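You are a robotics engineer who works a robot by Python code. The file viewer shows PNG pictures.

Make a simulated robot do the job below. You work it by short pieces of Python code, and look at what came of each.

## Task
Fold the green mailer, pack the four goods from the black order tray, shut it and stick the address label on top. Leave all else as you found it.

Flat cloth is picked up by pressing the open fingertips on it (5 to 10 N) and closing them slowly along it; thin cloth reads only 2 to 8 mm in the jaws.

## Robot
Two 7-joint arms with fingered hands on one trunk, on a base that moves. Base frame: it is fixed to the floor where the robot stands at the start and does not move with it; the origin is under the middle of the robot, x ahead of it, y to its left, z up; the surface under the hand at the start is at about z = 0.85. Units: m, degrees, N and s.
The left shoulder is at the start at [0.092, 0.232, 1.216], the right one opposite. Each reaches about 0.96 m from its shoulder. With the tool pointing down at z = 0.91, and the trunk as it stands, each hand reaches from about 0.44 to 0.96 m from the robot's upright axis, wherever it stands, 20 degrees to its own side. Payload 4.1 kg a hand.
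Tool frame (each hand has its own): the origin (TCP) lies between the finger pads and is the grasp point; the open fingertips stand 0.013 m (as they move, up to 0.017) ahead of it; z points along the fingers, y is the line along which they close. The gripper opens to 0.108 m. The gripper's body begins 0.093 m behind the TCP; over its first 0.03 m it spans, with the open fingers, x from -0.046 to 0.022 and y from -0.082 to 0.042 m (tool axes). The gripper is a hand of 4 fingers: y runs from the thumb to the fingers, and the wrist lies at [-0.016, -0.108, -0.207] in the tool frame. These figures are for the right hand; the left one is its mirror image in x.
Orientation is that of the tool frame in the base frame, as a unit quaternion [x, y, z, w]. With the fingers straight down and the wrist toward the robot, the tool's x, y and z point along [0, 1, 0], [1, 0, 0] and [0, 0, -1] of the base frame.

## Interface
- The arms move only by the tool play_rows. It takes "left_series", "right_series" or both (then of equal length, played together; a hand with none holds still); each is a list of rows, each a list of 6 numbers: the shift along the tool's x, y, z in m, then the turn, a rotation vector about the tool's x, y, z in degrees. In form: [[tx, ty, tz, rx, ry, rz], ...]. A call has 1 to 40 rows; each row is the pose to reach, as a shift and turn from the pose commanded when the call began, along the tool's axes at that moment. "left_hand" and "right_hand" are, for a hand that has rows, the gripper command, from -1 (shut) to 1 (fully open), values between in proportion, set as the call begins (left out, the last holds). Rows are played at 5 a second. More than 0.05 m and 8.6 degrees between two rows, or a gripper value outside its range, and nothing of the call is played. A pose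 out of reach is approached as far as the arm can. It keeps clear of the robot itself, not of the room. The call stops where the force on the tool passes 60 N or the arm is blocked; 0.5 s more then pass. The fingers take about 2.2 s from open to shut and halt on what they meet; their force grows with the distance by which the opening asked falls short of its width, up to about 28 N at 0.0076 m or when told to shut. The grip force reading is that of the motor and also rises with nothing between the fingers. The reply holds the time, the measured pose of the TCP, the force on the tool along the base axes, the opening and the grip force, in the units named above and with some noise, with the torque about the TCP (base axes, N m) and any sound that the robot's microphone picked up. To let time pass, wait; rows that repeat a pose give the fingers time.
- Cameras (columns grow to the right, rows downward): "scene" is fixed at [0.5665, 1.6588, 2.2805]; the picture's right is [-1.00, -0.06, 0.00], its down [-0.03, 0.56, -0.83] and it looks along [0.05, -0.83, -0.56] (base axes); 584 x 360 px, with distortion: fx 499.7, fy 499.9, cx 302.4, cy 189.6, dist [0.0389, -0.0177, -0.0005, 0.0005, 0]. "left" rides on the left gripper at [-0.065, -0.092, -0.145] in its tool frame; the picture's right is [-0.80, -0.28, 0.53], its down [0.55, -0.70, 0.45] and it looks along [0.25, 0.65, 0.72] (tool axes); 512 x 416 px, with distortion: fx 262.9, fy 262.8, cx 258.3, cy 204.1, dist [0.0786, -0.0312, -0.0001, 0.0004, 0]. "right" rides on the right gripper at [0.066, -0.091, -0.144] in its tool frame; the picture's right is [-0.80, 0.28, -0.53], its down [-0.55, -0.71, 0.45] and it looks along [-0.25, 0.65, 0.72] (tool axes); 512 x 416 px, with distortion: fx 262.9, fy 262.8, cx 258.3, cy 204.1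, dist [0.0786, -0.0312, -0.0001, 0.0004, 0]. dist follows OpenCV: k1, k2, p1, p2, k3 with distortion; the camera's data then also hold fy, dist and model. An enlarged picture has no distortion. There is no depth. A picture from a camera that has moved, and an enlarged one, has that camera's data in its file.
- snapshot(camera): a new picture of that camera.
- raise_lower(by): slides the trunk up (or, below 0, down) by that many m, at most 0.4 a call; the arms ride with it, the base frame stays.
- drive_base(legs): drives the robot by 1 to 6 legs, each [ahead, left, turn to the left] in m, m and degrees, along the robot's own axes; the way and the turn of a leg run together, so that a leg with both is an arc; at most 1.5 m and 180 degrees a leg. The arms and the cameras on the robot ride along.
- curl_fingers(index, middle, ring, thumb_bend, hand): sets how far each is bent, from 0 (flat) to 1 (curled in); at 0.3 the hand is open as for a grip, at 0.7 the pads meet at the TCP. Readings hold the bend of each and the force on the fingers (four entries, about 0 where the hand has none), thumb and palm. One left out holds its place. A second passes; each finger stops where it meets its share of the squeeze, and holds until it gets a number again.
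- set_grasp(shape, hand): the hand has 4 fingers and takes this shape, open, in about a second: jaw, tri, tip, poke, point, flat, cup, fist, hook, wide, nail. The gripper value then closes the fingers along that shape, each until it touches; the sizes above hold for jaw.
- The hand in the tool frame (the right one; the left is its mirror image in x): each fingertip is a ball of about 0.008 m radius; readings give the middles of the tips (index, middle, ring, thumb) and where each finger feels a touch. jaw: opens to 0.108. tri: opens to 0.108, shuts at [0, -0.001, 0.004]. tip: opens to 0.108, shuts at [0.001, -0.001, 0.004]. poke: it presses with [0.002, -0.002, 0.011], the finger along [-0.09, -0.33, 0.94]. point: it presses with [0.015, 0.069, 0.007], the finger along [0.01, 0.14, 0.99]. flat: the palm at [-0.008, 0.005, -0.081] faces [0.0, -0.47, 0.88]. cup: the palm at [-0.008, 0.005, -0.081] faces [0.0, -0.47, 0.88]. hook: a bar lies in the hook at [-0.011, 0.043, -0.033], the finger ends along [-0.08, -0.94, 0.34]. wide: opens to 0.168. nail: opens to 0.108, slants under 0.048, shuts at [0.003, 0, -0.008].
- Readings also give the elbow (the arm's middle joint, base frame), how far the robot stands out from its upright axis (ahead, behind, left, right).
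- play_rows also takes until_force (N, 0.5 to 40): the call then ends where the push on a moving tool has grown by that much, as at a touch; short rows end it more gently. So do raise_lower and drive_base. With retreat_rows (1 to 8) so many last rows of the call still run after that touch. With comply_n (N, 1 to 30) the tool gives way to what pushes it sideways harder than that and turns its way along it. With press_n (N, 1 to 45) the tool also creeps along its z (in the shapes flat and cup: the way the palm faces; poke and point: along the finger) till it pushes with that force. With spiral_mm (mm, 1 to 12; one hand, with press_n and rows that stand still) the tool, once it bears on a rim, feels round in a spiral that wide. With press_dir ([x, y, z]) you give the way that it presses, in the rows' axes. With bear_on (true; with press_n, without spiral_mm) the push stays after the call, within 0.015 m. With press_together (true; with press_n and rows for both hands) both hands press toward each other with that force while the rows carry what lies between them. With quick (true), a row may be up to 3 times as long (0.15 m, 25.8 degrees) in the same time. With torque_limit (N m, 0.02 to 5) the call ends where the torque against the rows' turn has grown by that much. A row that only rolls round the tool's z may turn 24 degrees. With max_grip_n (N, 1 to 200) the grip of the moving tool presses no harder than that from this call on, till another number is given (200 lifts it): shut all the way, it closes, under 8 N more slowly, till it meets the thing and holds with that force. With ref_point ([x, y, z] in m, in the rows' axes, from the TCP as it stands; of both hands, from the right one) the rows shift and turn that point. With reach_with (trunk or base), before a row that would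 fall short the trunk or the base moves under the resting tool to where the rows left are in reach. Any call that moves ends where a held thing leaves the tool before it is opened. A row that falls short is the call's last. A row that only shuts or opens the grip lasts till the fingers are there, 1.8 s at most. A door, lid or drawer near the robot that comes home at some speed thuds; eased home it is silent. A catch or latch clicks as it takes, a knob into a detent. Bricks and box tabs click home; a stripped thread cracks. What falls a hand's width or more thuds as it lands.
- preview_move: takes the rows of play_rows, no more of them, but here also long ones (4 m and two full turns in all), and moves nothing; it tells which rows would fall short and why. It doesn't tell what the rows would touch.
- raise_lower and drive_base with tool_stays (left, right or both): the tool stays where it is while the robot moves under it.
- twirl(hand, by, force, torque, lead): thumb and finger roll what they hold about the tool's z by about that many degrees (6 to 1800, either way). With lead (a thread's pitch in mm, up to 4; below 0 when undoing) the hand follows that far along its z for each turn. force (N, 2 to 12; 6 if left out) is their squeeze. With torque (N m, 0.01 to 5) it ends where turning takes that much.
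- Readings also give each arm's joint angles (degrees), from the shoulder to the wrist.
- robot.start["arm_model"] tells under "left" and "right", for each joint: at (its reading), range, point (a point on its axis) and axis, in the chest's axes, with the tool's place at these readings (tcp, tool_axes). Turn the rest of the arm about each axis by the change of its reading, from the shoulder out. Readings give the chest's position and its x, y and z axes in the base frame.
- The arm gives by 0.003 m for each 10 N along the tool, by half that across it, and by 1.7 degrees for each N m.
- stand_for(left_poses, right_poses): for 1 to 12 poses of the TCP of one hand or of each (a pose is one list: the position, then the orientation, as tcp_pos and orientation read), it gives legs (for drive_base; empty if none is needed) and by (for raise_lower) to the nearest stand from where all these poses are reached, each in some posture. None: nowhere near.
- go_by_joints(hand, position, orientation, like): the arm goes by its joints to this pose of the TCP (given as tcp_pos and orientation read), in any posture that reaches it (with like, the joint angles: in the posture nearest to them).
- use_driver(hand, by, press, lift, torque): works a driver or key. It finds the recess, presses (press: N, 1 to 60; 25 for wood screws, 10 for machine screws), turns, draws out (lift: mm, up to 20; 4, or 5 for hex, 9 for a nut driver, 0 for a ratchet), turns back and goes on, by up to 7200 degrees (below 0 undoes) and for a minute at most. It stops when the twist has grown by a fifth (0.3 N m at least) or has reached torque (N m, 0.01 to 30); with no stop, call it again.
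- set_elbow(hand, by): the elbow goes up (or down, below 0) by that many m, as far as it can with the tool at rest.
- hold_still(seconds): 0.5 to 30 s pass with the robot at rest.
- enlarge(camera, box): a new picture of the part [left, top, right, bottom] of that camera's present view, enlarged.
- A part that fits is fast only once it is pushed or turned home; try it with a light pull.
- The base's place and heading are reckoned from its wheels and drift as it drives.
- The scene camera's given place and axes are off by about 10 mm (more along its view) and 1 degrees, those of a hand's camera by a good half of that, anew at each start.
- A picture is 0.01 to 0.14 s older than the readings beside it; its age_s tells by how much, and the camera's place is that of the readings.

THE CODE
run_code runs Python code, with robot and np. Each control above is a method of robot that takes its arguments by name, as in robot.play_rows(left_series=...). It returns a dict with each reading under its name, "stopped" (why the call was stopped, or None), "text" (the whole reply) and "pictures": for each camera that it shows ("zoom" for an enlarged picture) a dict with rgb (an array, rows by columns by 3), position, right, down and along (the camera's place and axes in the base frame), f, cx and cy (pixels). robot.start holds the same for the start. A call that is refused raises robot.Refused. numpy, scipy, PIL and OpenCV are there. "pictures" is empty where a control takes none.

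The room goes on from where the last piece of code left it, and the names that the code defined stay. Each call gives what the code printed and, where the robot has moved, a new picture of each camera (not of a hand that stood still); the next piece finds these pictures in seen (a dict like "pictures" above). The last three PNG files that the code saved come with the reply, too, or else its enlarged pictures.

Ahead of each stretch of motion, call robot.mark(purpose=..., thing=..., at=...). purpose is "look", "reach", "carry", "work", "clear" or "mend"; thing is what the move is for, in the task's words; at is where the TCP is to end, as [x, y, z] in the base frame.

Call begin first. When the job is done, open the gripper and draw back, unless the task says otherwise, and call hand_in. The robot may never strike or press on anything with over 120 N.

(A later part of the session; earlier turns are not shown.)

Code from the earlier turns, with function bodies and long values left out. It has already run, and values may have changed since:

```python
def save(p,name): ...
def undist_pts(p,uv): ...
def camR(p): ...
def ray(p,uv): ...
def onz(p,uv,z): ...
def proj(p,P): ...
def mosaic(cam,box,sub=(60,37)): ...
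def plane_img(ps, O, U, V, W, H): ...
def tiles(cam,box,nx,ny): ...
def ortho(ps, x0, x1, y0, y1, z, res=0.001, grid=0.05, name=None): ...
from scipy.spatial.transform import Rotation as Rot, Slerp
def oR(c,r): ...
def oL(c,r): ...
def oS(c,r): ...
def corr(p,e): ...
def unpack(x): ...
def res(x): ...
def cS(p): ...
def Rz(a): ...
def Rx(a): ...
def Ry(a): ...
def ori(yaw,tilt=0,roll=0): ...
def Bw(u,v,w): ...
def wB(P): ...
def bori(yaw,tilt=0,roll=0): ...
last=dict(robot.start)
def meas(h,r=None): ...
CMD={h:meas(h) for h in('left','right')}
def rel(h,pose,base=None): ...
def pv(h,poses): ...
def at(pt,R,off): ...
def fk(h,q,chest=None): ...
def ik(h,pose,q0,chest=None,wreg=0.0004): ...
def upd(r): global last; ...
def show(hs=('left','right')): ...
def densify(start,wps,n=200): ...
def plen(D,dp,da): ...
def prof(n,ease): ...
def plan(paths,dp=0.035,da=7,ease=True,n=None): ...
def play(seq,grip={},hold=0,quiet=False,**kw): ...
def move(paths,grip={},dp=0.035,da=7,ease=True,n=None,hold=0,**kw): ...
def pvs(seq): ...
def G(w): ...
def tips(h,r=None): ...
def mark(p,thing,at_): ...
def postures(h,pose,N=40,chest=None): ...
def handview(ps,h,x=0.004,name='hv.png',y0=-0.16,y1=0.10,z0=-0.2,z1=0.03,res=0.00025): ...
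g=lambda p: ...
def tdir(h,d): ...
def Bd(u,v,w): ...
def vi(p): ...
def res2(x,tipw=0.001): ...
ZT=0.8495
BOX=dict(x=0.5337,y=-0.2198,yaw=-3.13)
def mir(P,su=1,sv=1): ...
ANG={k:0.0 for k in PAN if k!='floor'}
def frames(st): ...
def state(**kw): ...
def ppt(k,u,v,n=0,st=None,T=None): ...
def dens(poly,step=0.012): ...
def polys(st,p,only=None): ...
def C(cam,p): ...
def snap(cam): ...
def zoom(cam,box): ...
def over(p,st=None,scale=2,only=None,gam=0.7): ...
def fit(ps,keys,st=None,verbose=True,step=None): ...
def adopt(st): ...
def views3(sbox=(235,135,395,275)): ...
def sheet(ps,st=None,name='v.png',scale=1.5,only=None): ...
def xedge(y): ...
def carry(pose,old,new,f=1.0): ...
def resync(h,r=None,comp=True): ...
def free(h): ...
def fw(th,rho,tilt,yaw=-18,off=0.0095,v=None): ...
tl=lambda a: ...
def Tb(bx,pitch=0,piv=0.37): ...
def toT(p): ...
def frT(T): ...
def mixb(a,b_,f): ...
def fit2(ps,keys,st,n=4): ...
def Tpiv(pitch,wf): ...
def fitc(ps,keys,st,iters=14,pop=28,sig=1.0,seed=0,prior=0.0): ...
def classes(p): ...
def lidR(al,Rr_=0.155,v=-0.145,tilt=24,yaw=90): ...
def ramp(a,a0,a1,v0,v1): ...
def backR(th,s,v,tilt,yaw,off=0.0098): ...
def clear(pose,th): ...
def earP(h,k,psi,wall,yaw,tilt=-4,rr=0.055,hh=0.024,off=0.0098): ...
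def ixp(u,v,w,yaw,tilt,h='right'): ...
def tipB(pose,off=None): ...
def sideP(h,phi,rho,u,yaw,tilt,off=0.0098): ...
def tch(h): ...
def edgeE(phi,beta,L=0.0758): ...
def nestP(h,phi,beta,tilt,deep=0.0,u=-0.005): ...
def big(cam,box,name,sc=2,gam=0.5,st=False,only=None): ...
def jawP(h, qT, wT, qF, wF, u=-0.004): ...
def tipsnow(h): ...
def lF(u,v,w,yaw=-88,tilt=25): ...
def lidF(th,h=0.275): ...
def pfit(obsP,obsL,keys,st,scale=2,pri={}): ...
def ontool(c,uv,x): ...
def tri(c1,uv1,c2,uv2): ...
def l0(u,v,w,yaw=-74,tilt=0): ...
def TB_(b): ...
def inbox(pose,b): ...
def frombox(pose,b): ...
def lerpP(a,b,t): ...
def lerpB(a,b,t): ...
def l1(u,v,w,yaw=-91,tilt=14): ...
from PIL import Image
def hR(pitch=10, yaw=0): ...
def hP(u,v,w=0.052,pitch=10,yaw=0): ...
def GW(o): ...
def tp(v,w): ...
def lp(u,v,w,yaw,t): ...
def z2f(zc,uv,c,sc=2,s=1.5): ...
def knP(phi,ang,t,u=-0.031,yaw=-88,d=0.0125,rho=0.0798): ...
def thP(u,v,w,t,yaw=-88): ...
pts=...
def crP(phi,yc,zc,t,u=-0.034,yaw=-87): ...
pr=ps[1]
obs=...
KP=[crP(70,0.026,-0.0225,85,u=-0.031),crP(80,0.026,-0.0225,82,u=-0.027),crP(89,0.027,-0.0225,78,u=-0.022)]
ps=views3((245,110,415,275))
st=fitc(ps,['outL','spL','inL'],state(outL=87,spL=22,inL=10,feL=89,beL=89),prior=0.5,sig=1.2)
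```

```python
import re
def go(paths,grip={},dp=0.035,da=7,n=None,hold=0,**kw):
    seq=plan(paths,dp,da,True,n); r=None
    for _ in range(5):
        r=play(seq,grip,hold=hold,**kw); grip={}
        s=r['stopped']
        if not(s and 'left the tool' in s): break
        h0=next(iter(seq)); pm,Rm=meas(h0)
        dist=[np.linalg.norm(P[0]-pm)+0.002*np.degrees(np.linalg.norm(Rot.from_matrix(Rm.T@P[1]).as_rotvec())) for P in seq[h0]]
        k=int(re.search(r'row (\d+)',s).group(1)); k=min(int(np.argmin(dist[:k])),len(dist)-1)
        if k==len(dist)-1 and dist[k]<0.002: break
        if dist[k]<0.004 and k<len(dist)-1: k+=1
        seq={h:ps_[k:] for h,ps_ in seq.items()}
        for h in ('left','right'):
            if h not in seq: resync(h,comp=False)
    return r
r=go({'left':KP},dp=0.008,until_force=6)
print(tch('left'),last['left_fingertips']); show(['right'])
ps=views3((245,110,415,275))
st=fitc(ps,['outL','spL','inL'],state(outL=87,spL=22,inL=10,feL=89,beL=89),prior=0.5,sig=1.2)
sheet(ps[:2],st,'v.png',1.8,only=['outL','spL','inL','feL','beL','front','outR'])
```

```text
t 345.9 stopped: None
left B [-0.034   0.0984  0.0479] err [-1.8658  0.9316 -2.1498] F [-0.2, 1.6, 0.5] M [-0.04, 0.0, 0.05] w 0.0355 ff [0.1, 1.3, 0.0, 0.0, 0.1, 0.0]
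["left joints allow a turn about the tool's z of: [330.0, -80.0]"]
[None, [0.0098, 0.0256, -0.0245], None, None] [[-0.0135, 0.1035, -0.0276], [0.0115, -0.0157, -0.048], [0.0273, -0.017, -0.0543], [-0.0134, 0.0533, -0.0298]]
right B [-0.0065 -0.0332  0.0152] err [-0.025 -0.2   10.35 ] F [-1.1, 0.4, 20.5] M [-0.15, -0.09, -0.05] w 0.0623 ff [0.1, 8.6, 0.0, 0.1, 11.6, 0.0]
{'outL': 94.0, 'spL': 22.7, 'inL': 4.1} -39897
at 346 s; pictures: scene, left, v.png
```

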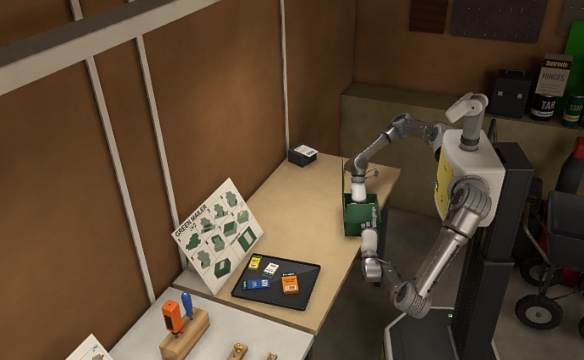

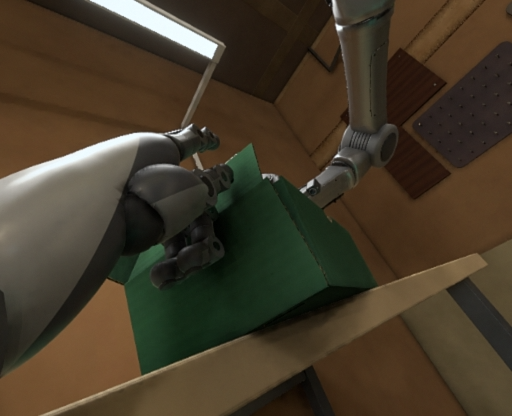

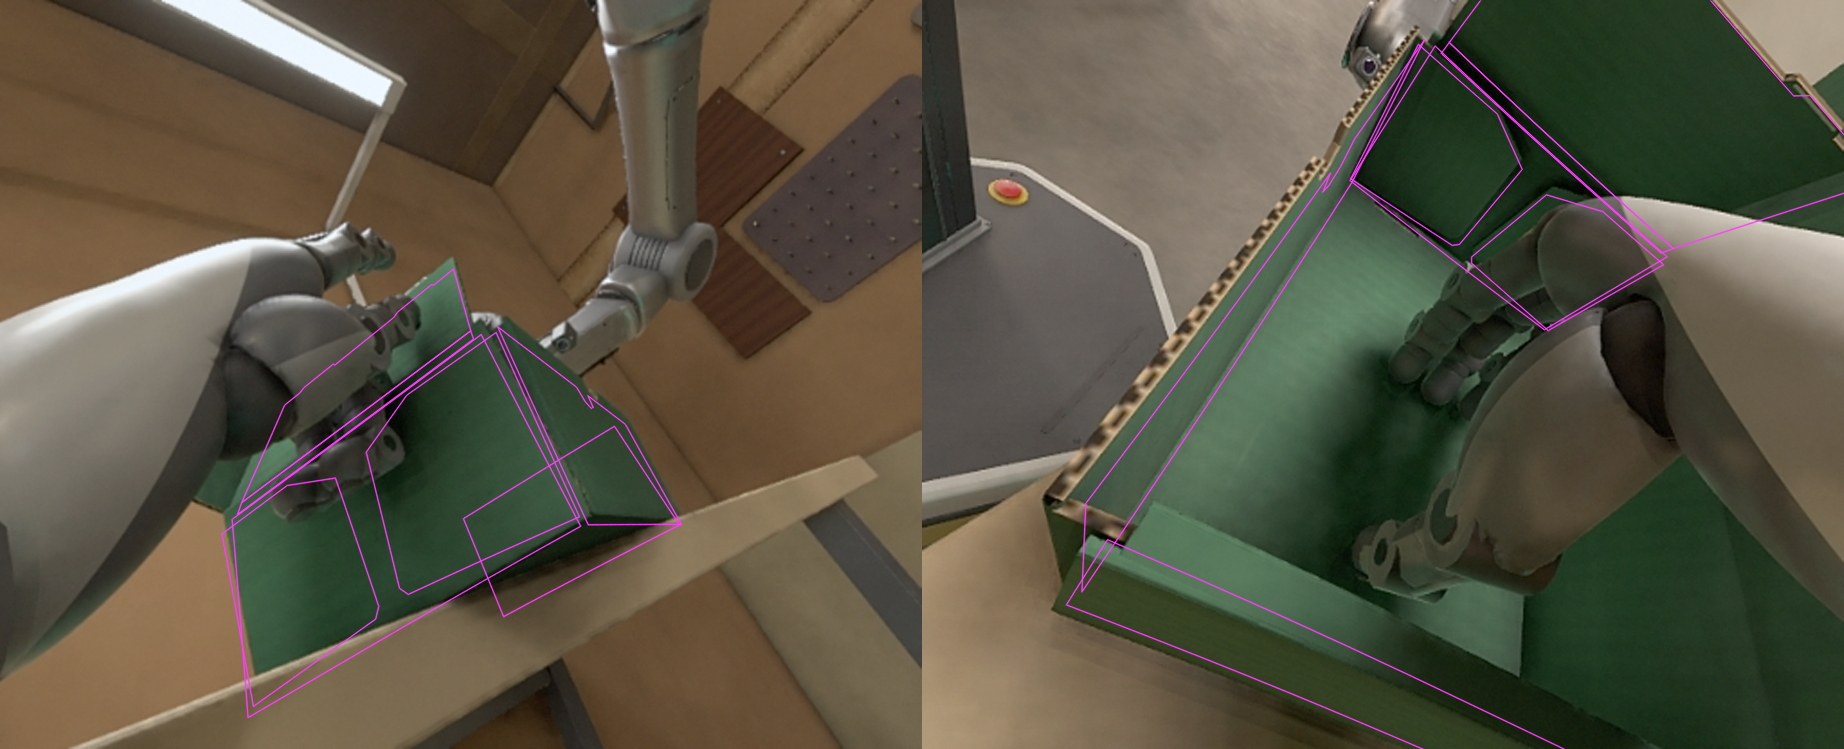

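```python
pm,Rm=meas('left'); print('touch',np.round(wB(pm+Rm@np.array(tch('left')[1])),4))
z=big('left',[245,160,345,300],'a.png',2,0.45)
M=(Bw(-0.012,0.215,0.084),bori(-90,78))
mark('reach','left inner wall of the green mailer',M[0])
r=go({'left':[(pm+Bd(0.002,0.03,0.004),CMD['left'][1]),M]},dp=0.025)
if not r['stopped']:
    r=upd(robot.set_grasp(shape='jaw',hand='left')); free('left')
    print(r['left_fingertips'],[np.round(wB(t),4) for t in tips('left')])
ps=views3((245,110,415,275))
st=fitc(ps,['outL','spL','inL'],state(outL=55,spL=22,inL=6,feL=80,beL=80),prior=0.5,sig=1.5)
sheet(ps[:2],st,'v.png',1.8,only=['outL','spL','inL','feL','beL','front','outR'])
```

```text
touch [-0.0251  0.1177  0.0779]
t 347.8 stopped: None
left B [-0.0131  0.2169  0.0829] err [-1.0908  1.9291 -1.1   ] F [0.3, -0.4, -1.2] M [0.01, 0.0, 0.01] w 0.0355 ff [0.0, 0.0, 0.0, 0.0, 0.0, 0.0]
["left joints allow a turn about the tool's z of: [360.0, -60.0]"]
[[-0.0088, 0.0654, 0.0036], [0.0096, 0.0563, 0.0055], [0.0281, 0.052, 0.0017], [0.0068, -0.0545, 0.0037]] [array([-0.022 ,  0.1994,  0.1459]), array([-0.0036,  0.1994,  0.1366]), array([0.0149, 0.204 , 0.1332]), array([-0.0064,  0.2243,  0.0286])]
{'outL': 50.8, 'spL': 21.2, 'inL': 12.0} -61350
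at 349 s; pictures: scene, left, a.png, v.png
```

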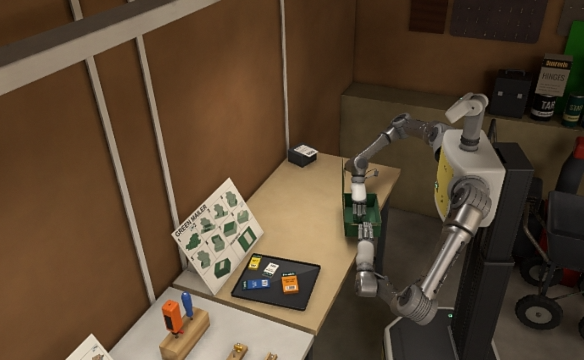

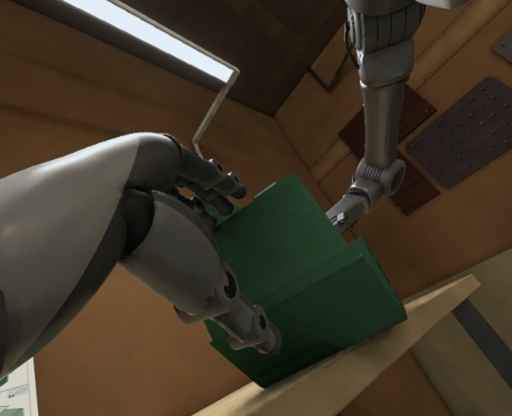

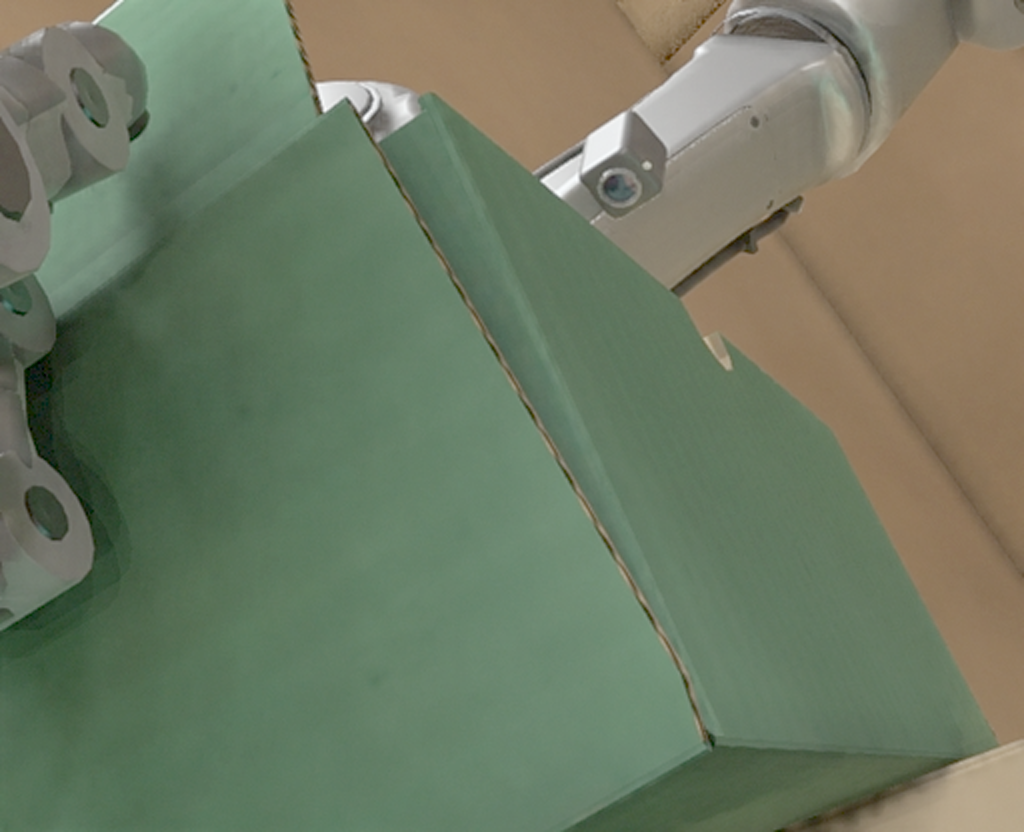

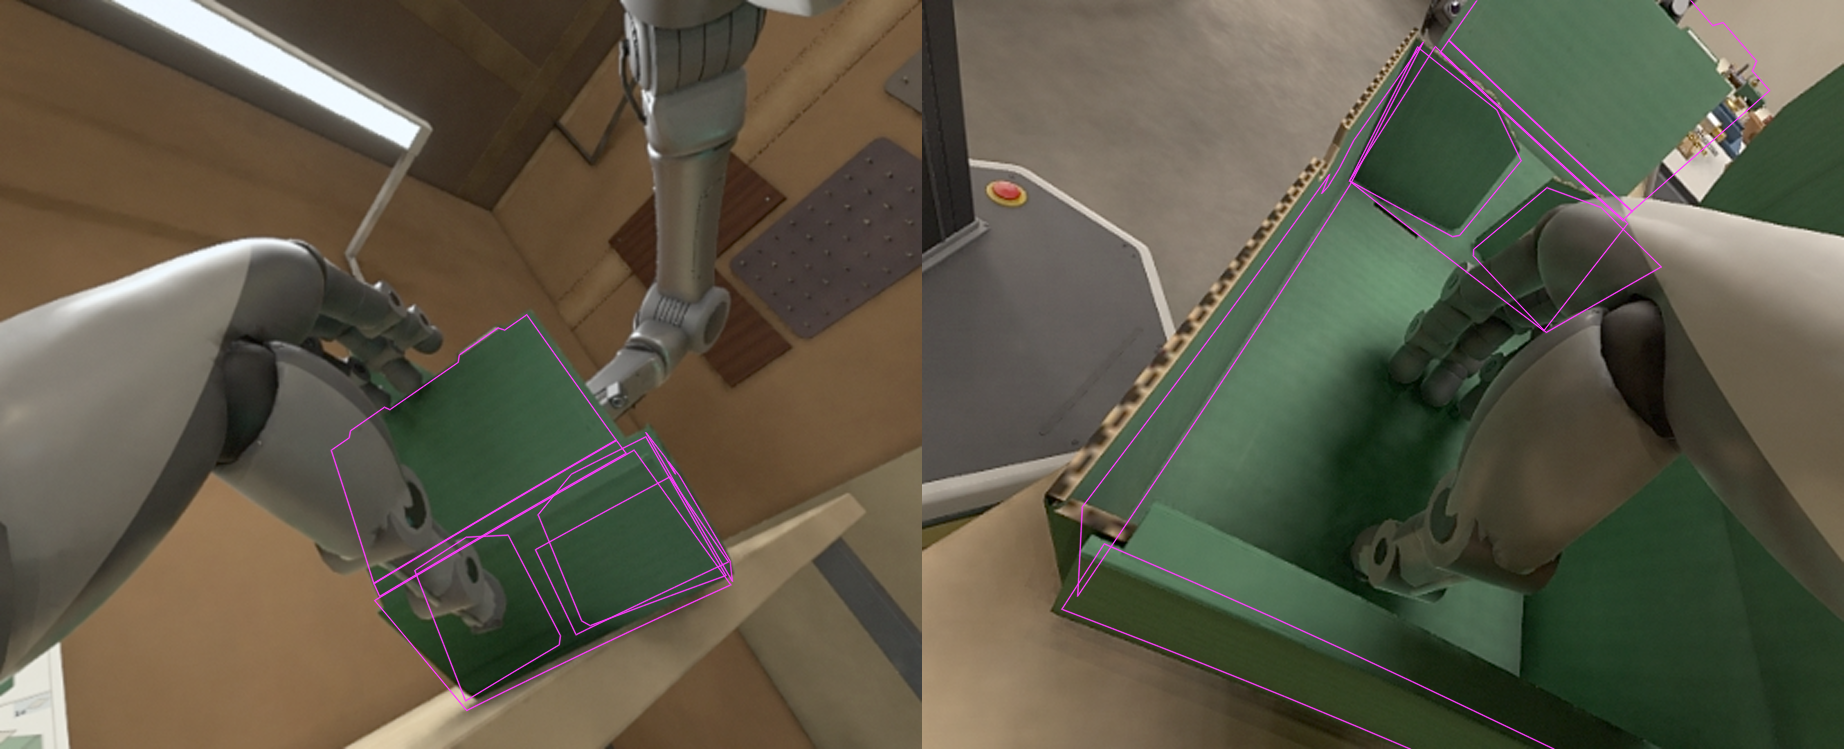

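```python
z=big('right',[55,255,165,345],'a.png',2,0.5)
def zp(uv): return np.array(uv,float)
st_=state(x=0.413)
for fr in (83,85,87):
    s_=dict(st_,front=fr); T=frames(s_)
    a=(proj(z,ppt('front',-0.1526,-0.1108,-0.00135,T=T))[0]+0.5)*2; b=(proj(z,ppt('outR',-0.0755,-0.1928,0,T=T))[0]+0.5)*2
    print(fr,a,b,a-b)
for sp in (72,80,90):
    T=frames(dict(st_,spR=sp,inR=180-sp)); a=(proj(z,ppt('spR',-0.0718,-0.1928,-0.00135,T=T))[0]+0.5)*2; b=(proj(z,ppt('spR',-0.0715,-0.1995,-0.00135,T=T))[0]+0.5)*2
    print(sp,a,b,b-a)
zs=zoom('scene',[335,190,390,240]); Image.fromarray(over(zs,False,2,None,0.5)).save('b.png')
```

```text
83 [ 14.9638 108.8146] [380.894  346.0762] [-365.9302 -237.2616]
85 [119.734  153.7352] [380.894  346.0762] [-261.1599 -192.341 ]
87 [223.0934 199.0787] [380.894  346.0762] [-157.8006 -146.9975]
72 [518.6218 415.8592] [689.5922 173.427 ] [ 170.9704 -242.4323]
80 [523.3248 408.5726] [692.0578 168.3089] [ 168.7329 -240.2636]
90 [529.1186 399.5547] [690.9051 168.5168] [ 161.7866 -231.0379]
at 349 s; pictures: a.png, b.png
```

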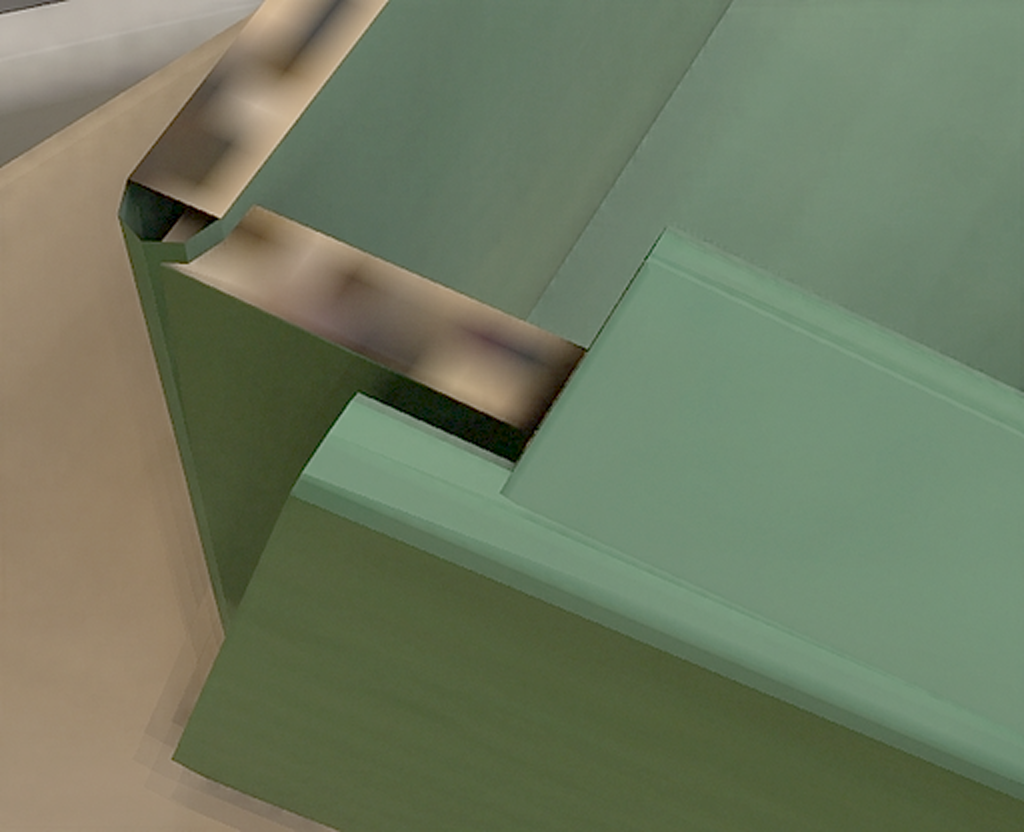

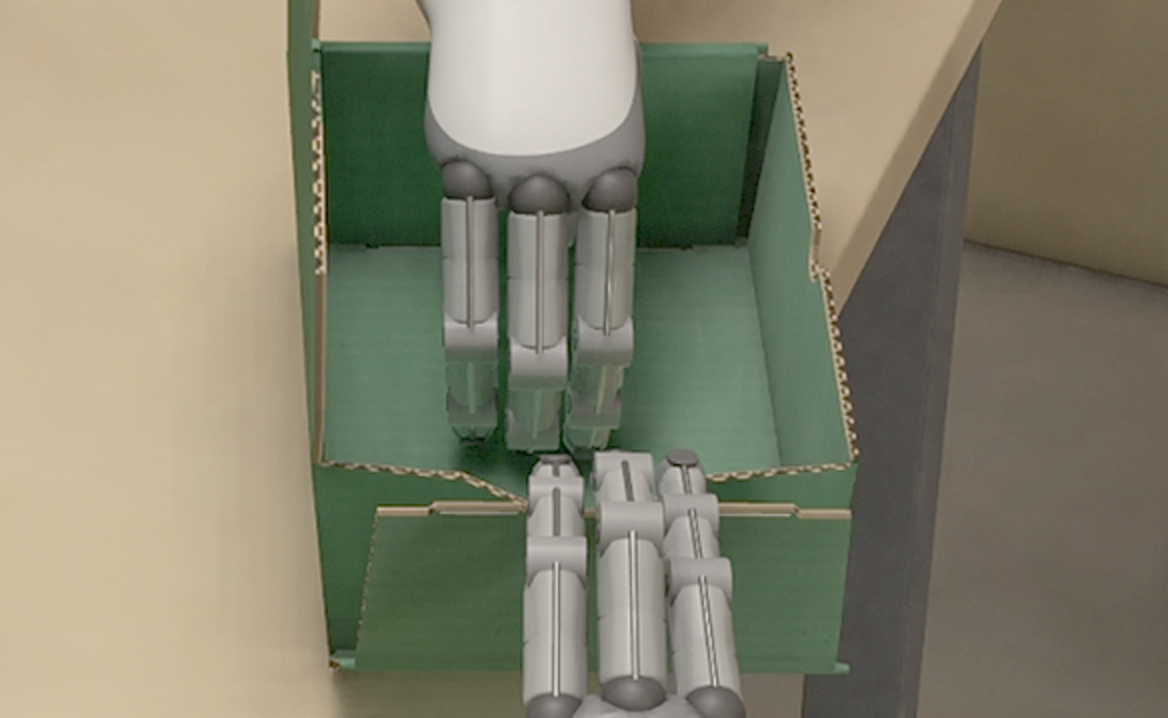

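```python
def thJ(q,w,t,o=0.057,u=-0.004,yaw=-90): return at(Bw(u,q,w),bori(yaw,t),[0,-(o/2+0.008),0.003])
J=[thJ(0.205,0.042,80,u=-0.010),thJ(0.17,0.043,78,u=-0.008),thJ(0.148,0.049,70,u=-0.006),thJ(0.133,0.054,60),thJ(0.1265,0.055,48)]
for P in J:
    print([ (round(float((P[0]+P[1]@b)[2]-ZT),3),round(float(xedge((P[0]+P[1]@b)[1])-(P[0]+P[1]@b)[0]),3)) for b in (np.array([0.046,-0.082,-0.11]),np.array([0.066,-0.153,-0.207]))])
mark('work','left inner wall of the green mailer',J[-1][0])
r=play({'left':[lerpP(CMD['left'],J[0],t) for t in (0.15,0.35,0.55,0.78,1.0)]},grip={'left':G(0.057)})
if not r['stopped']:
    r=go({'left':J[1:]},dp=0.012,da=5)
print(tch('left'),[np.round(wB(t),4) for t in tips('left')]); show(['right'])
ps=views3((245,110,415,275))
st=fitc(ps,['outL','spL','inL'],state(outL=87,spL=40,inL=30,feL=88,beL=88),prior=0.5,sig=1.0)
sheet(ps[:2],st,'v.png',1.8,only=['outL','spL','inL','feL','beL','front','outR'])
```

```text
[(0.017, 0.023), (-0.036, 0.045)]
[(0.022, 0.008), (-0.027, 0.03)]
[(0.045, -0.001), (0.011, 0.023)]
[(0.071, -0.009), (0.058, 0.016)]
[(0.097, -0.014), (0.109, 0.011)]
t 350.5 stopped: None
left B [-0.0118  0.2026  0.0778] err [-1.8614  0.9862 -0.6664] F [0.0, -0.4, -0.5] M [0.04, -0.02, 0.04] w 0.0668 ff [0.1, 0.0, 0.1, 0.0, 0.0, 0.0]
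["left joints allow a turn about the tool's z of: [360.0, -60.0]"]
t 353.6 stopped: None
left B [-0.0066  0.1111  0.0929] err [-2.7028  6.7118  8.7678] F [-1.5, 12.6, 20.6] M [1.05, 0.1, 0.1] w 0.0585 ff [23.2, 0.0, 4.0, 0.0, 21.8, 0.0]
["left joints allow a turn about the tool's z of: [180.0, -90.0]"]
[[-0.0108, 0.0433, -0.0399], None, [0.0324, 0.046, -0.04], [0.0046, -0.0375, 0.0039]] [array([-0.0158,  0.0824,  0.1183]), array([0.0036, 0.0893, 0.1121]), array([0.0206, 0.0879, 0.1184]), array([-0.0016,  0.1388,  0.0597])]
right B [-0.0066 -0.0364  0.0146] err [-0.125 -3.4    9.75 ] F [1.6, -7.3, 21.0] M [-0.01, -0.08, 0.0] w 0.0603 ff [4.7, 7.2, 0.0, 0.0, 9.5, 0.1]
{'outL': 77.6, 'spL': 30.8, 'inL': 7.9} -55151
at 354 s; pictures: scene, left, v.png
```

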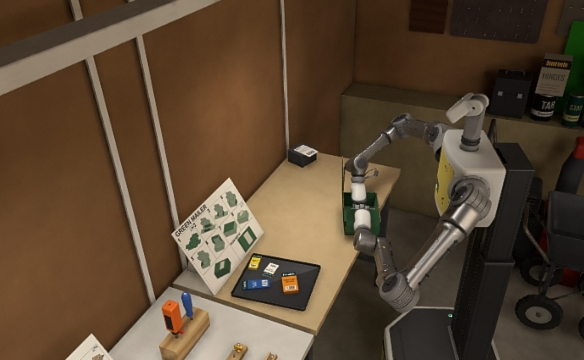

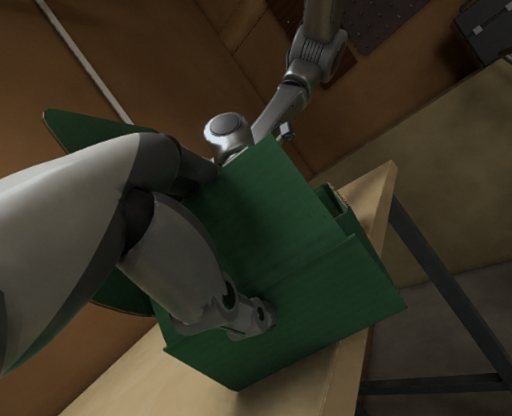

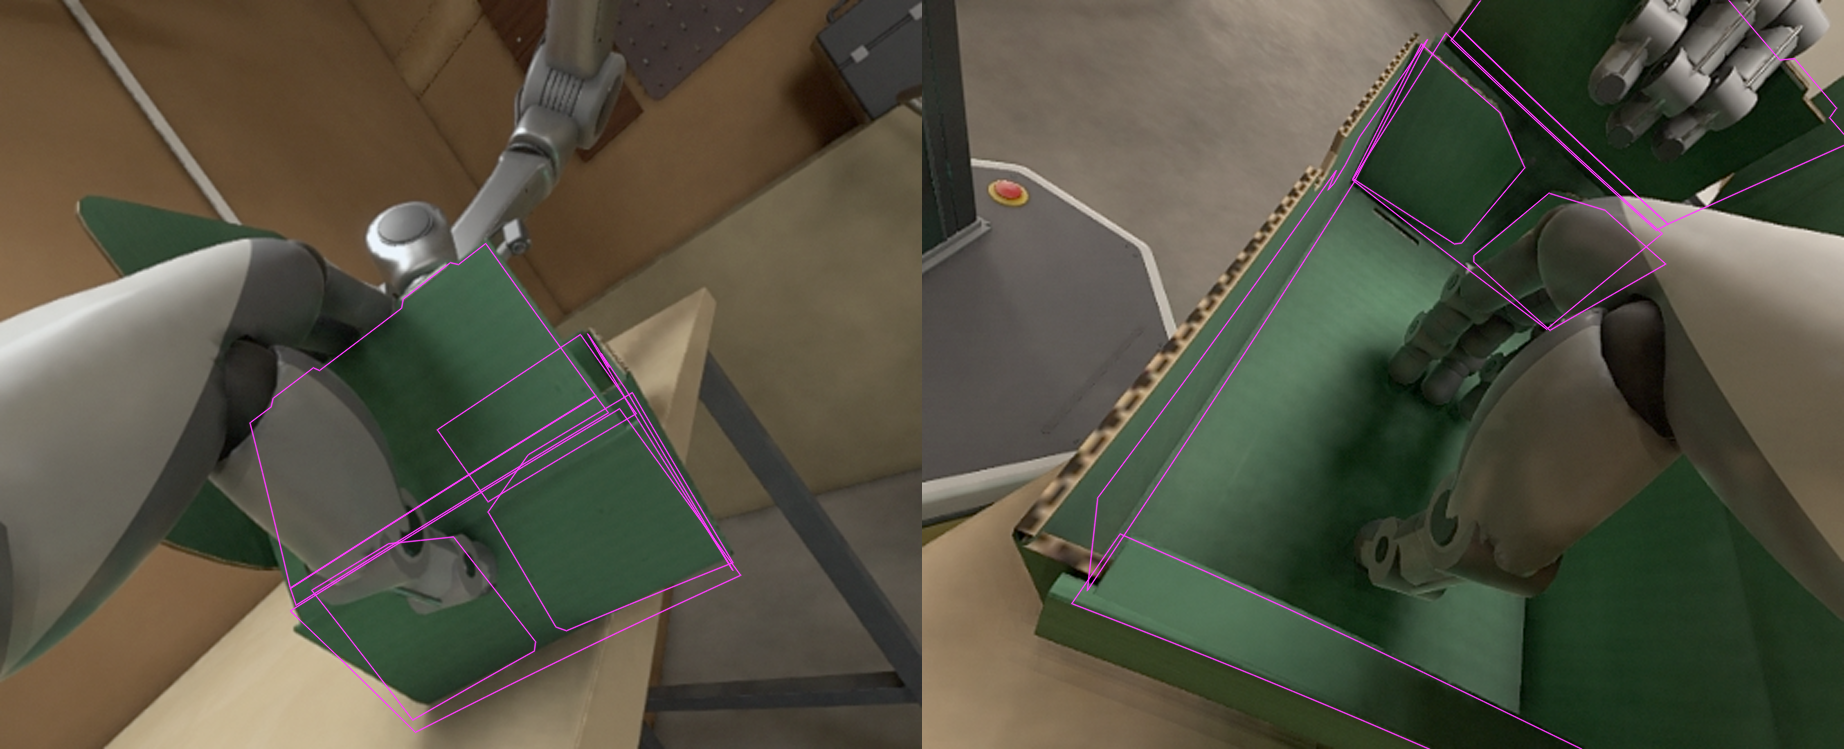

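```python
mark('mend','left inner wall of the green mailer',CMD['left'][0])
r=upd(robot.curl_fingers(index=0.13,middle=0.13,ring=0.13,hand='left'))
print(r['stopped'],r['left_bend'],tch('left'),[np.round(wB(t),4) for t in tips('left')]); show()
ps=views3((245,110,415,275))
sheet(ps[:2],False,'v.png',1.8)
zs=zoom('scene',[330,175,400,250]); Image.fromarray(over(zs,False,2,None,0.5)).save('b.png')
```

```text
None [0.13, 0.17, 0.17, 0.37] [None, None, None, [0.0051, -0.0378, 0.0044]] [array([-0.0155,  0.0553,  0.1584]), array([0.0072, 0.0491, 0.1505]), array([0.026 , 0.0563, 0.1514]), array([0.001 , 0.1348, 0.0491])]
left B [-0.0046  0.1058  0.0839] err [-0.6028  1.5118 -0.2322] F [-0.7, 0.8, -0.2] M [0.03, 0.0, -0.02] w 0.1198 ff [0.1, 0.0, 0.1, 0.1, 0.9, 0.1]
right B [-0.0071 -0.0346  0.0168] err [-0.625 -1.6   11.95 ] F [-1.1, -0.1, 22.2] M [-0.25, -0.07, -0.04] w 0.0608 ff [0.1, 7.9, 0.0, 0.0, 13.2, 0.1]
at 355 s; pictures: scene, left, v.png, b.png
```

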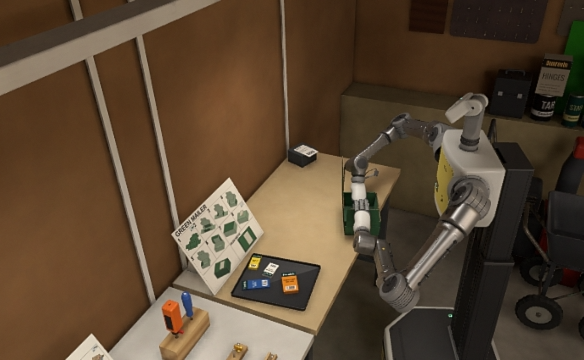

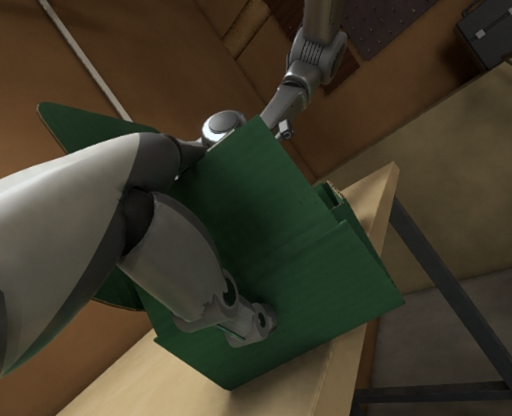

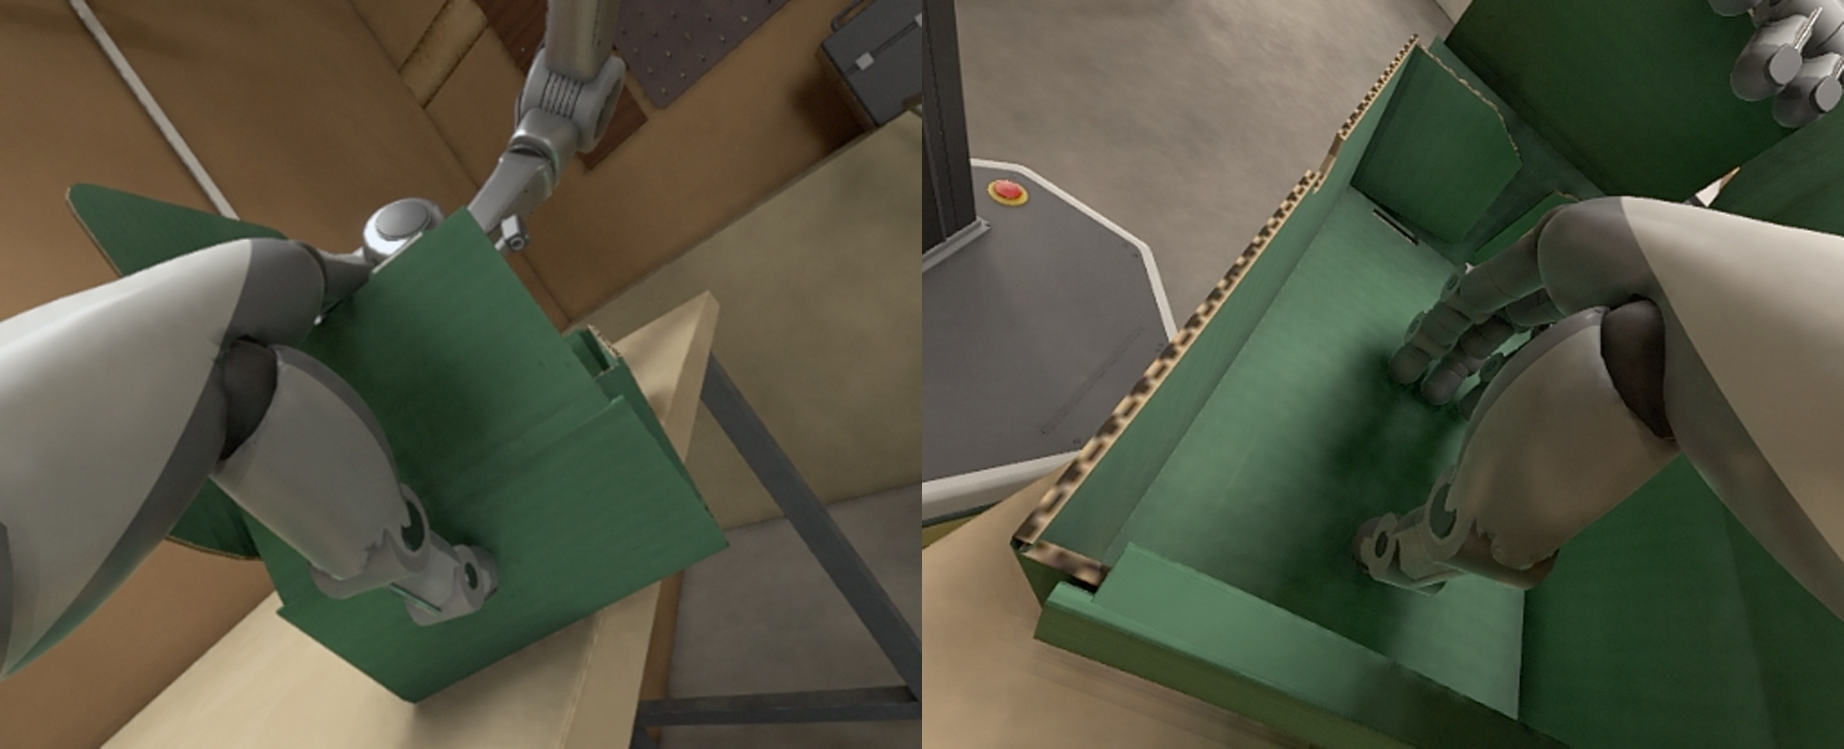

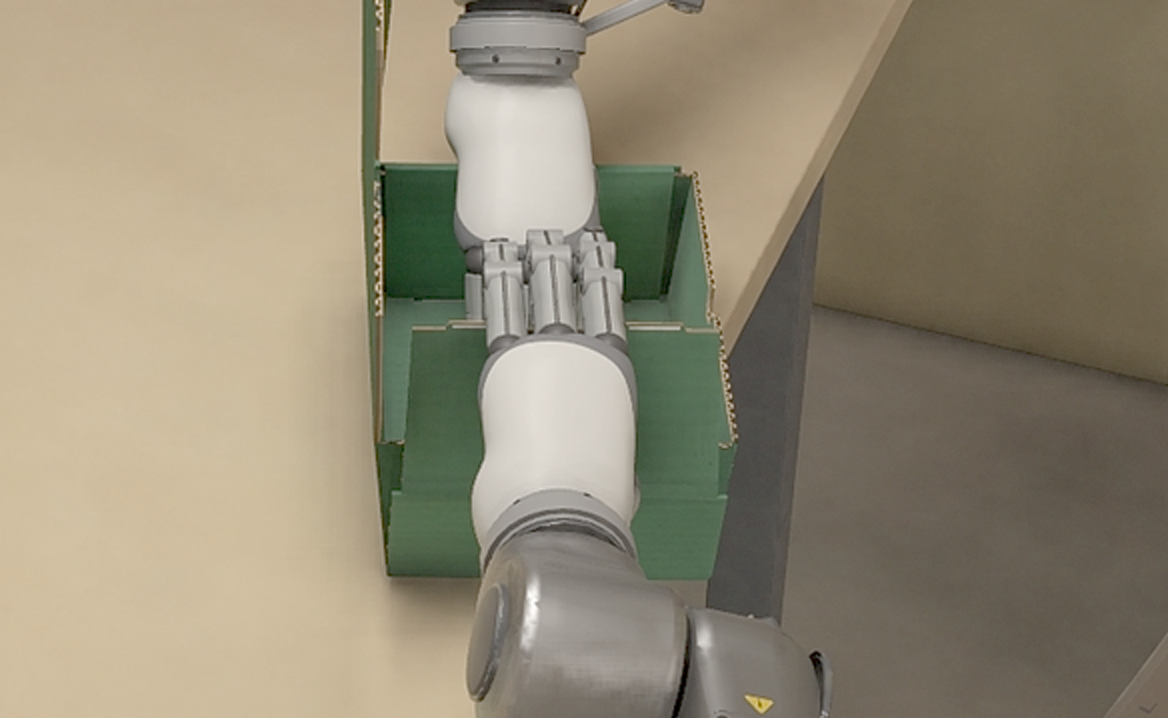

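```python
pr=ps[1]; pl=ps[0]
obs=[(pr,np.array([1034-922,637.]),'outR',(-0.0755,-0.113,-0.00135)),(pr,np.array([1050-922,590.]),'outR',(-0.0755,-0.1928,-0.00135)),(pr,np.array([1374-922,210.]),'floor',(-0.0560,0.1073,0.00135)),(pr,np.array([1418-922,244.]),'floor',(-0.0226,0.1073,0.00135)),(pr,np.array([1415-922,36.]),'front',(-0.1526,0.1108,0)),(pr,np.array([1019-922,542.]),'front',(-0.1526,-0.1108,0))]
stR=pfit(obs,[],['x','y','yaw','front'],state(),scale=1.8)
obsl=[(pl,np.array([727,544.]),'outL',(-0.0755,0.113,-0.00135)),(pl,np.array([414,702.]),'outL',(0.0755,0.113,-0.00135)),(pl,np.array([623,397.]),'outL',(-0.0755,0.1928,-0.00135)),(pl,np.array([277,612.]),'outL',(0.0755,0.1928,-0.00135)),(pl,np.array([468,208.]),'inL',(-0.0683,0.2753,-0.00135))]
stL=pfit(obsl,[],['x','y','yaw','outL','spL','dz'],dict(stR,outL=70,spL=25,inL=10),scale=1.8)
for k,vv in (('outL',0.1928),('inL',0.2753)): print(k,np.round(wB(ppt(k,0,vv,0,stL)),4))
print(last['left_fingertips'])
```

```text
{'x': 0.4139, 'y': -0.2224, 'yaw': 0.6232, 'front': 85.2432} [ 1. -3.  0.  0. -3. -1.  1.  1. -0.  2. -1.  1.]
{'x': 0.4129, 'y': -0.2284, 'yaw': 0.9172, 'outL': 66.2783, 'spL': 27.6942, 'dz': 0.0007} [ 1. -1. -2.  0.  0.  1.  1. -0. -1.  1.]
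outL [-0.0028  0.1307  0.0751]
inL [-0.0027  0.112   0.1553]
[[-0.0108, 0.0892, -0.0126], [0.0119, 0.0874, -0.0027], [0.0307, 0.0832, -0.0087], [0.0055, -0.0452, 0.0019]]
at 355 s; pictures: none, as the robot has not moved
```

```python
BOX.update(x=0.4145,y=-0.2235,yaw=0.7); ANG.update(outL=66,spL=28,inL=10,front=85.3)
mark('mend','floor of the green mailer',meas('right')[0])
r=upd(robot.curl_fingers(index=0.72,middle=0.72,ring=0.72,hand='right'))
print(r['right_fingertips'],r['right_finger forces'],r['right_force'])
resync('right')
if r['right_force'][2]<9:
    resync('right',comp=False)
    r=play({'right':[CMD['right']]*3},press_n=15,bear_on=True)
free('left')
TH=np.array(last['left_fingertips'][3]); print(np.round(wB(tips('left')[3]),4))
def thK(q,w,t,u=0.0,yaw=-90): return at(Bw(u,q,w),bori(yaw,t),TH)
J=[thK(0.143,0.049,62),thK(0.137,0.050,73),thK(0.128,0.051,76)]
mark('mend','left inner wall of the green mailer',J[-1][0])
r=go({'left':J},dp=0.012,da=5,until_force=6)
print(tch('left'),[np.round(wB(t),4) for t in tips('left')]); show(['right'])
ps=views3((245,110,415,275))
sheet(ps[:2],state(outL=85,feL=88,beL=88),'v.png',1.8,only=['outL','spL','inL','feL','beL','front','outR'])
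zs=zoom('scene',[330,175,400,250]); Image.fromarray(over(zs,state(outL=85,feL=88,beL=88),2,['outL','inL'],0.5)).save('b.png')
```

```text
[[0.0148, 0.0221, 0.0073], [-0.0091, 0.0288, 0.0042], [-0.0282, 0.0032, -0.0034], [-0.0037, -0.0379, 0.0032]] [22.4, 0.1, 0.1, 0.1, 0.3, 0.0] [0.5, 3.6, 23.2]
[0.0013 0.1435 0.0499]
t 358.1 stopped: None
left B [-0.0069  0.1217  0.0926] err [-1.6444  2.4991 -1.2374] F [0.3, 2.7, 0.6] M [0.09, 0.02, 0.01] w 0.1178 ff [0.0, 0.0, 0.0, 0.0, 1.7, 0.0]
["left joints allow a turn about the tool's z of: [170.0, -80.0]"]
[None, None, None, [0.0052, -0.0398, 0.0085]] [array([-0.0178,  0.1112,  0.1795]), array([0.0027, 0.1035, 0.1853]), array([0.0229, 0.1126, 0.181 ]), array([-0.0021,  0.1297,  0.0498])]
right B [-0.0058 -0.0224  0.0167] err [ 0.325  1.    11.5  ] F [1.0, 4.6, 22.3] M [0.59, 0.23, -0.07] w 0.0478 ff [21.5, 0.1, 0.0, 0.1, 0.7, 0.1]
at 358 s; pictures: scene, right, left, v.png, b.png
```

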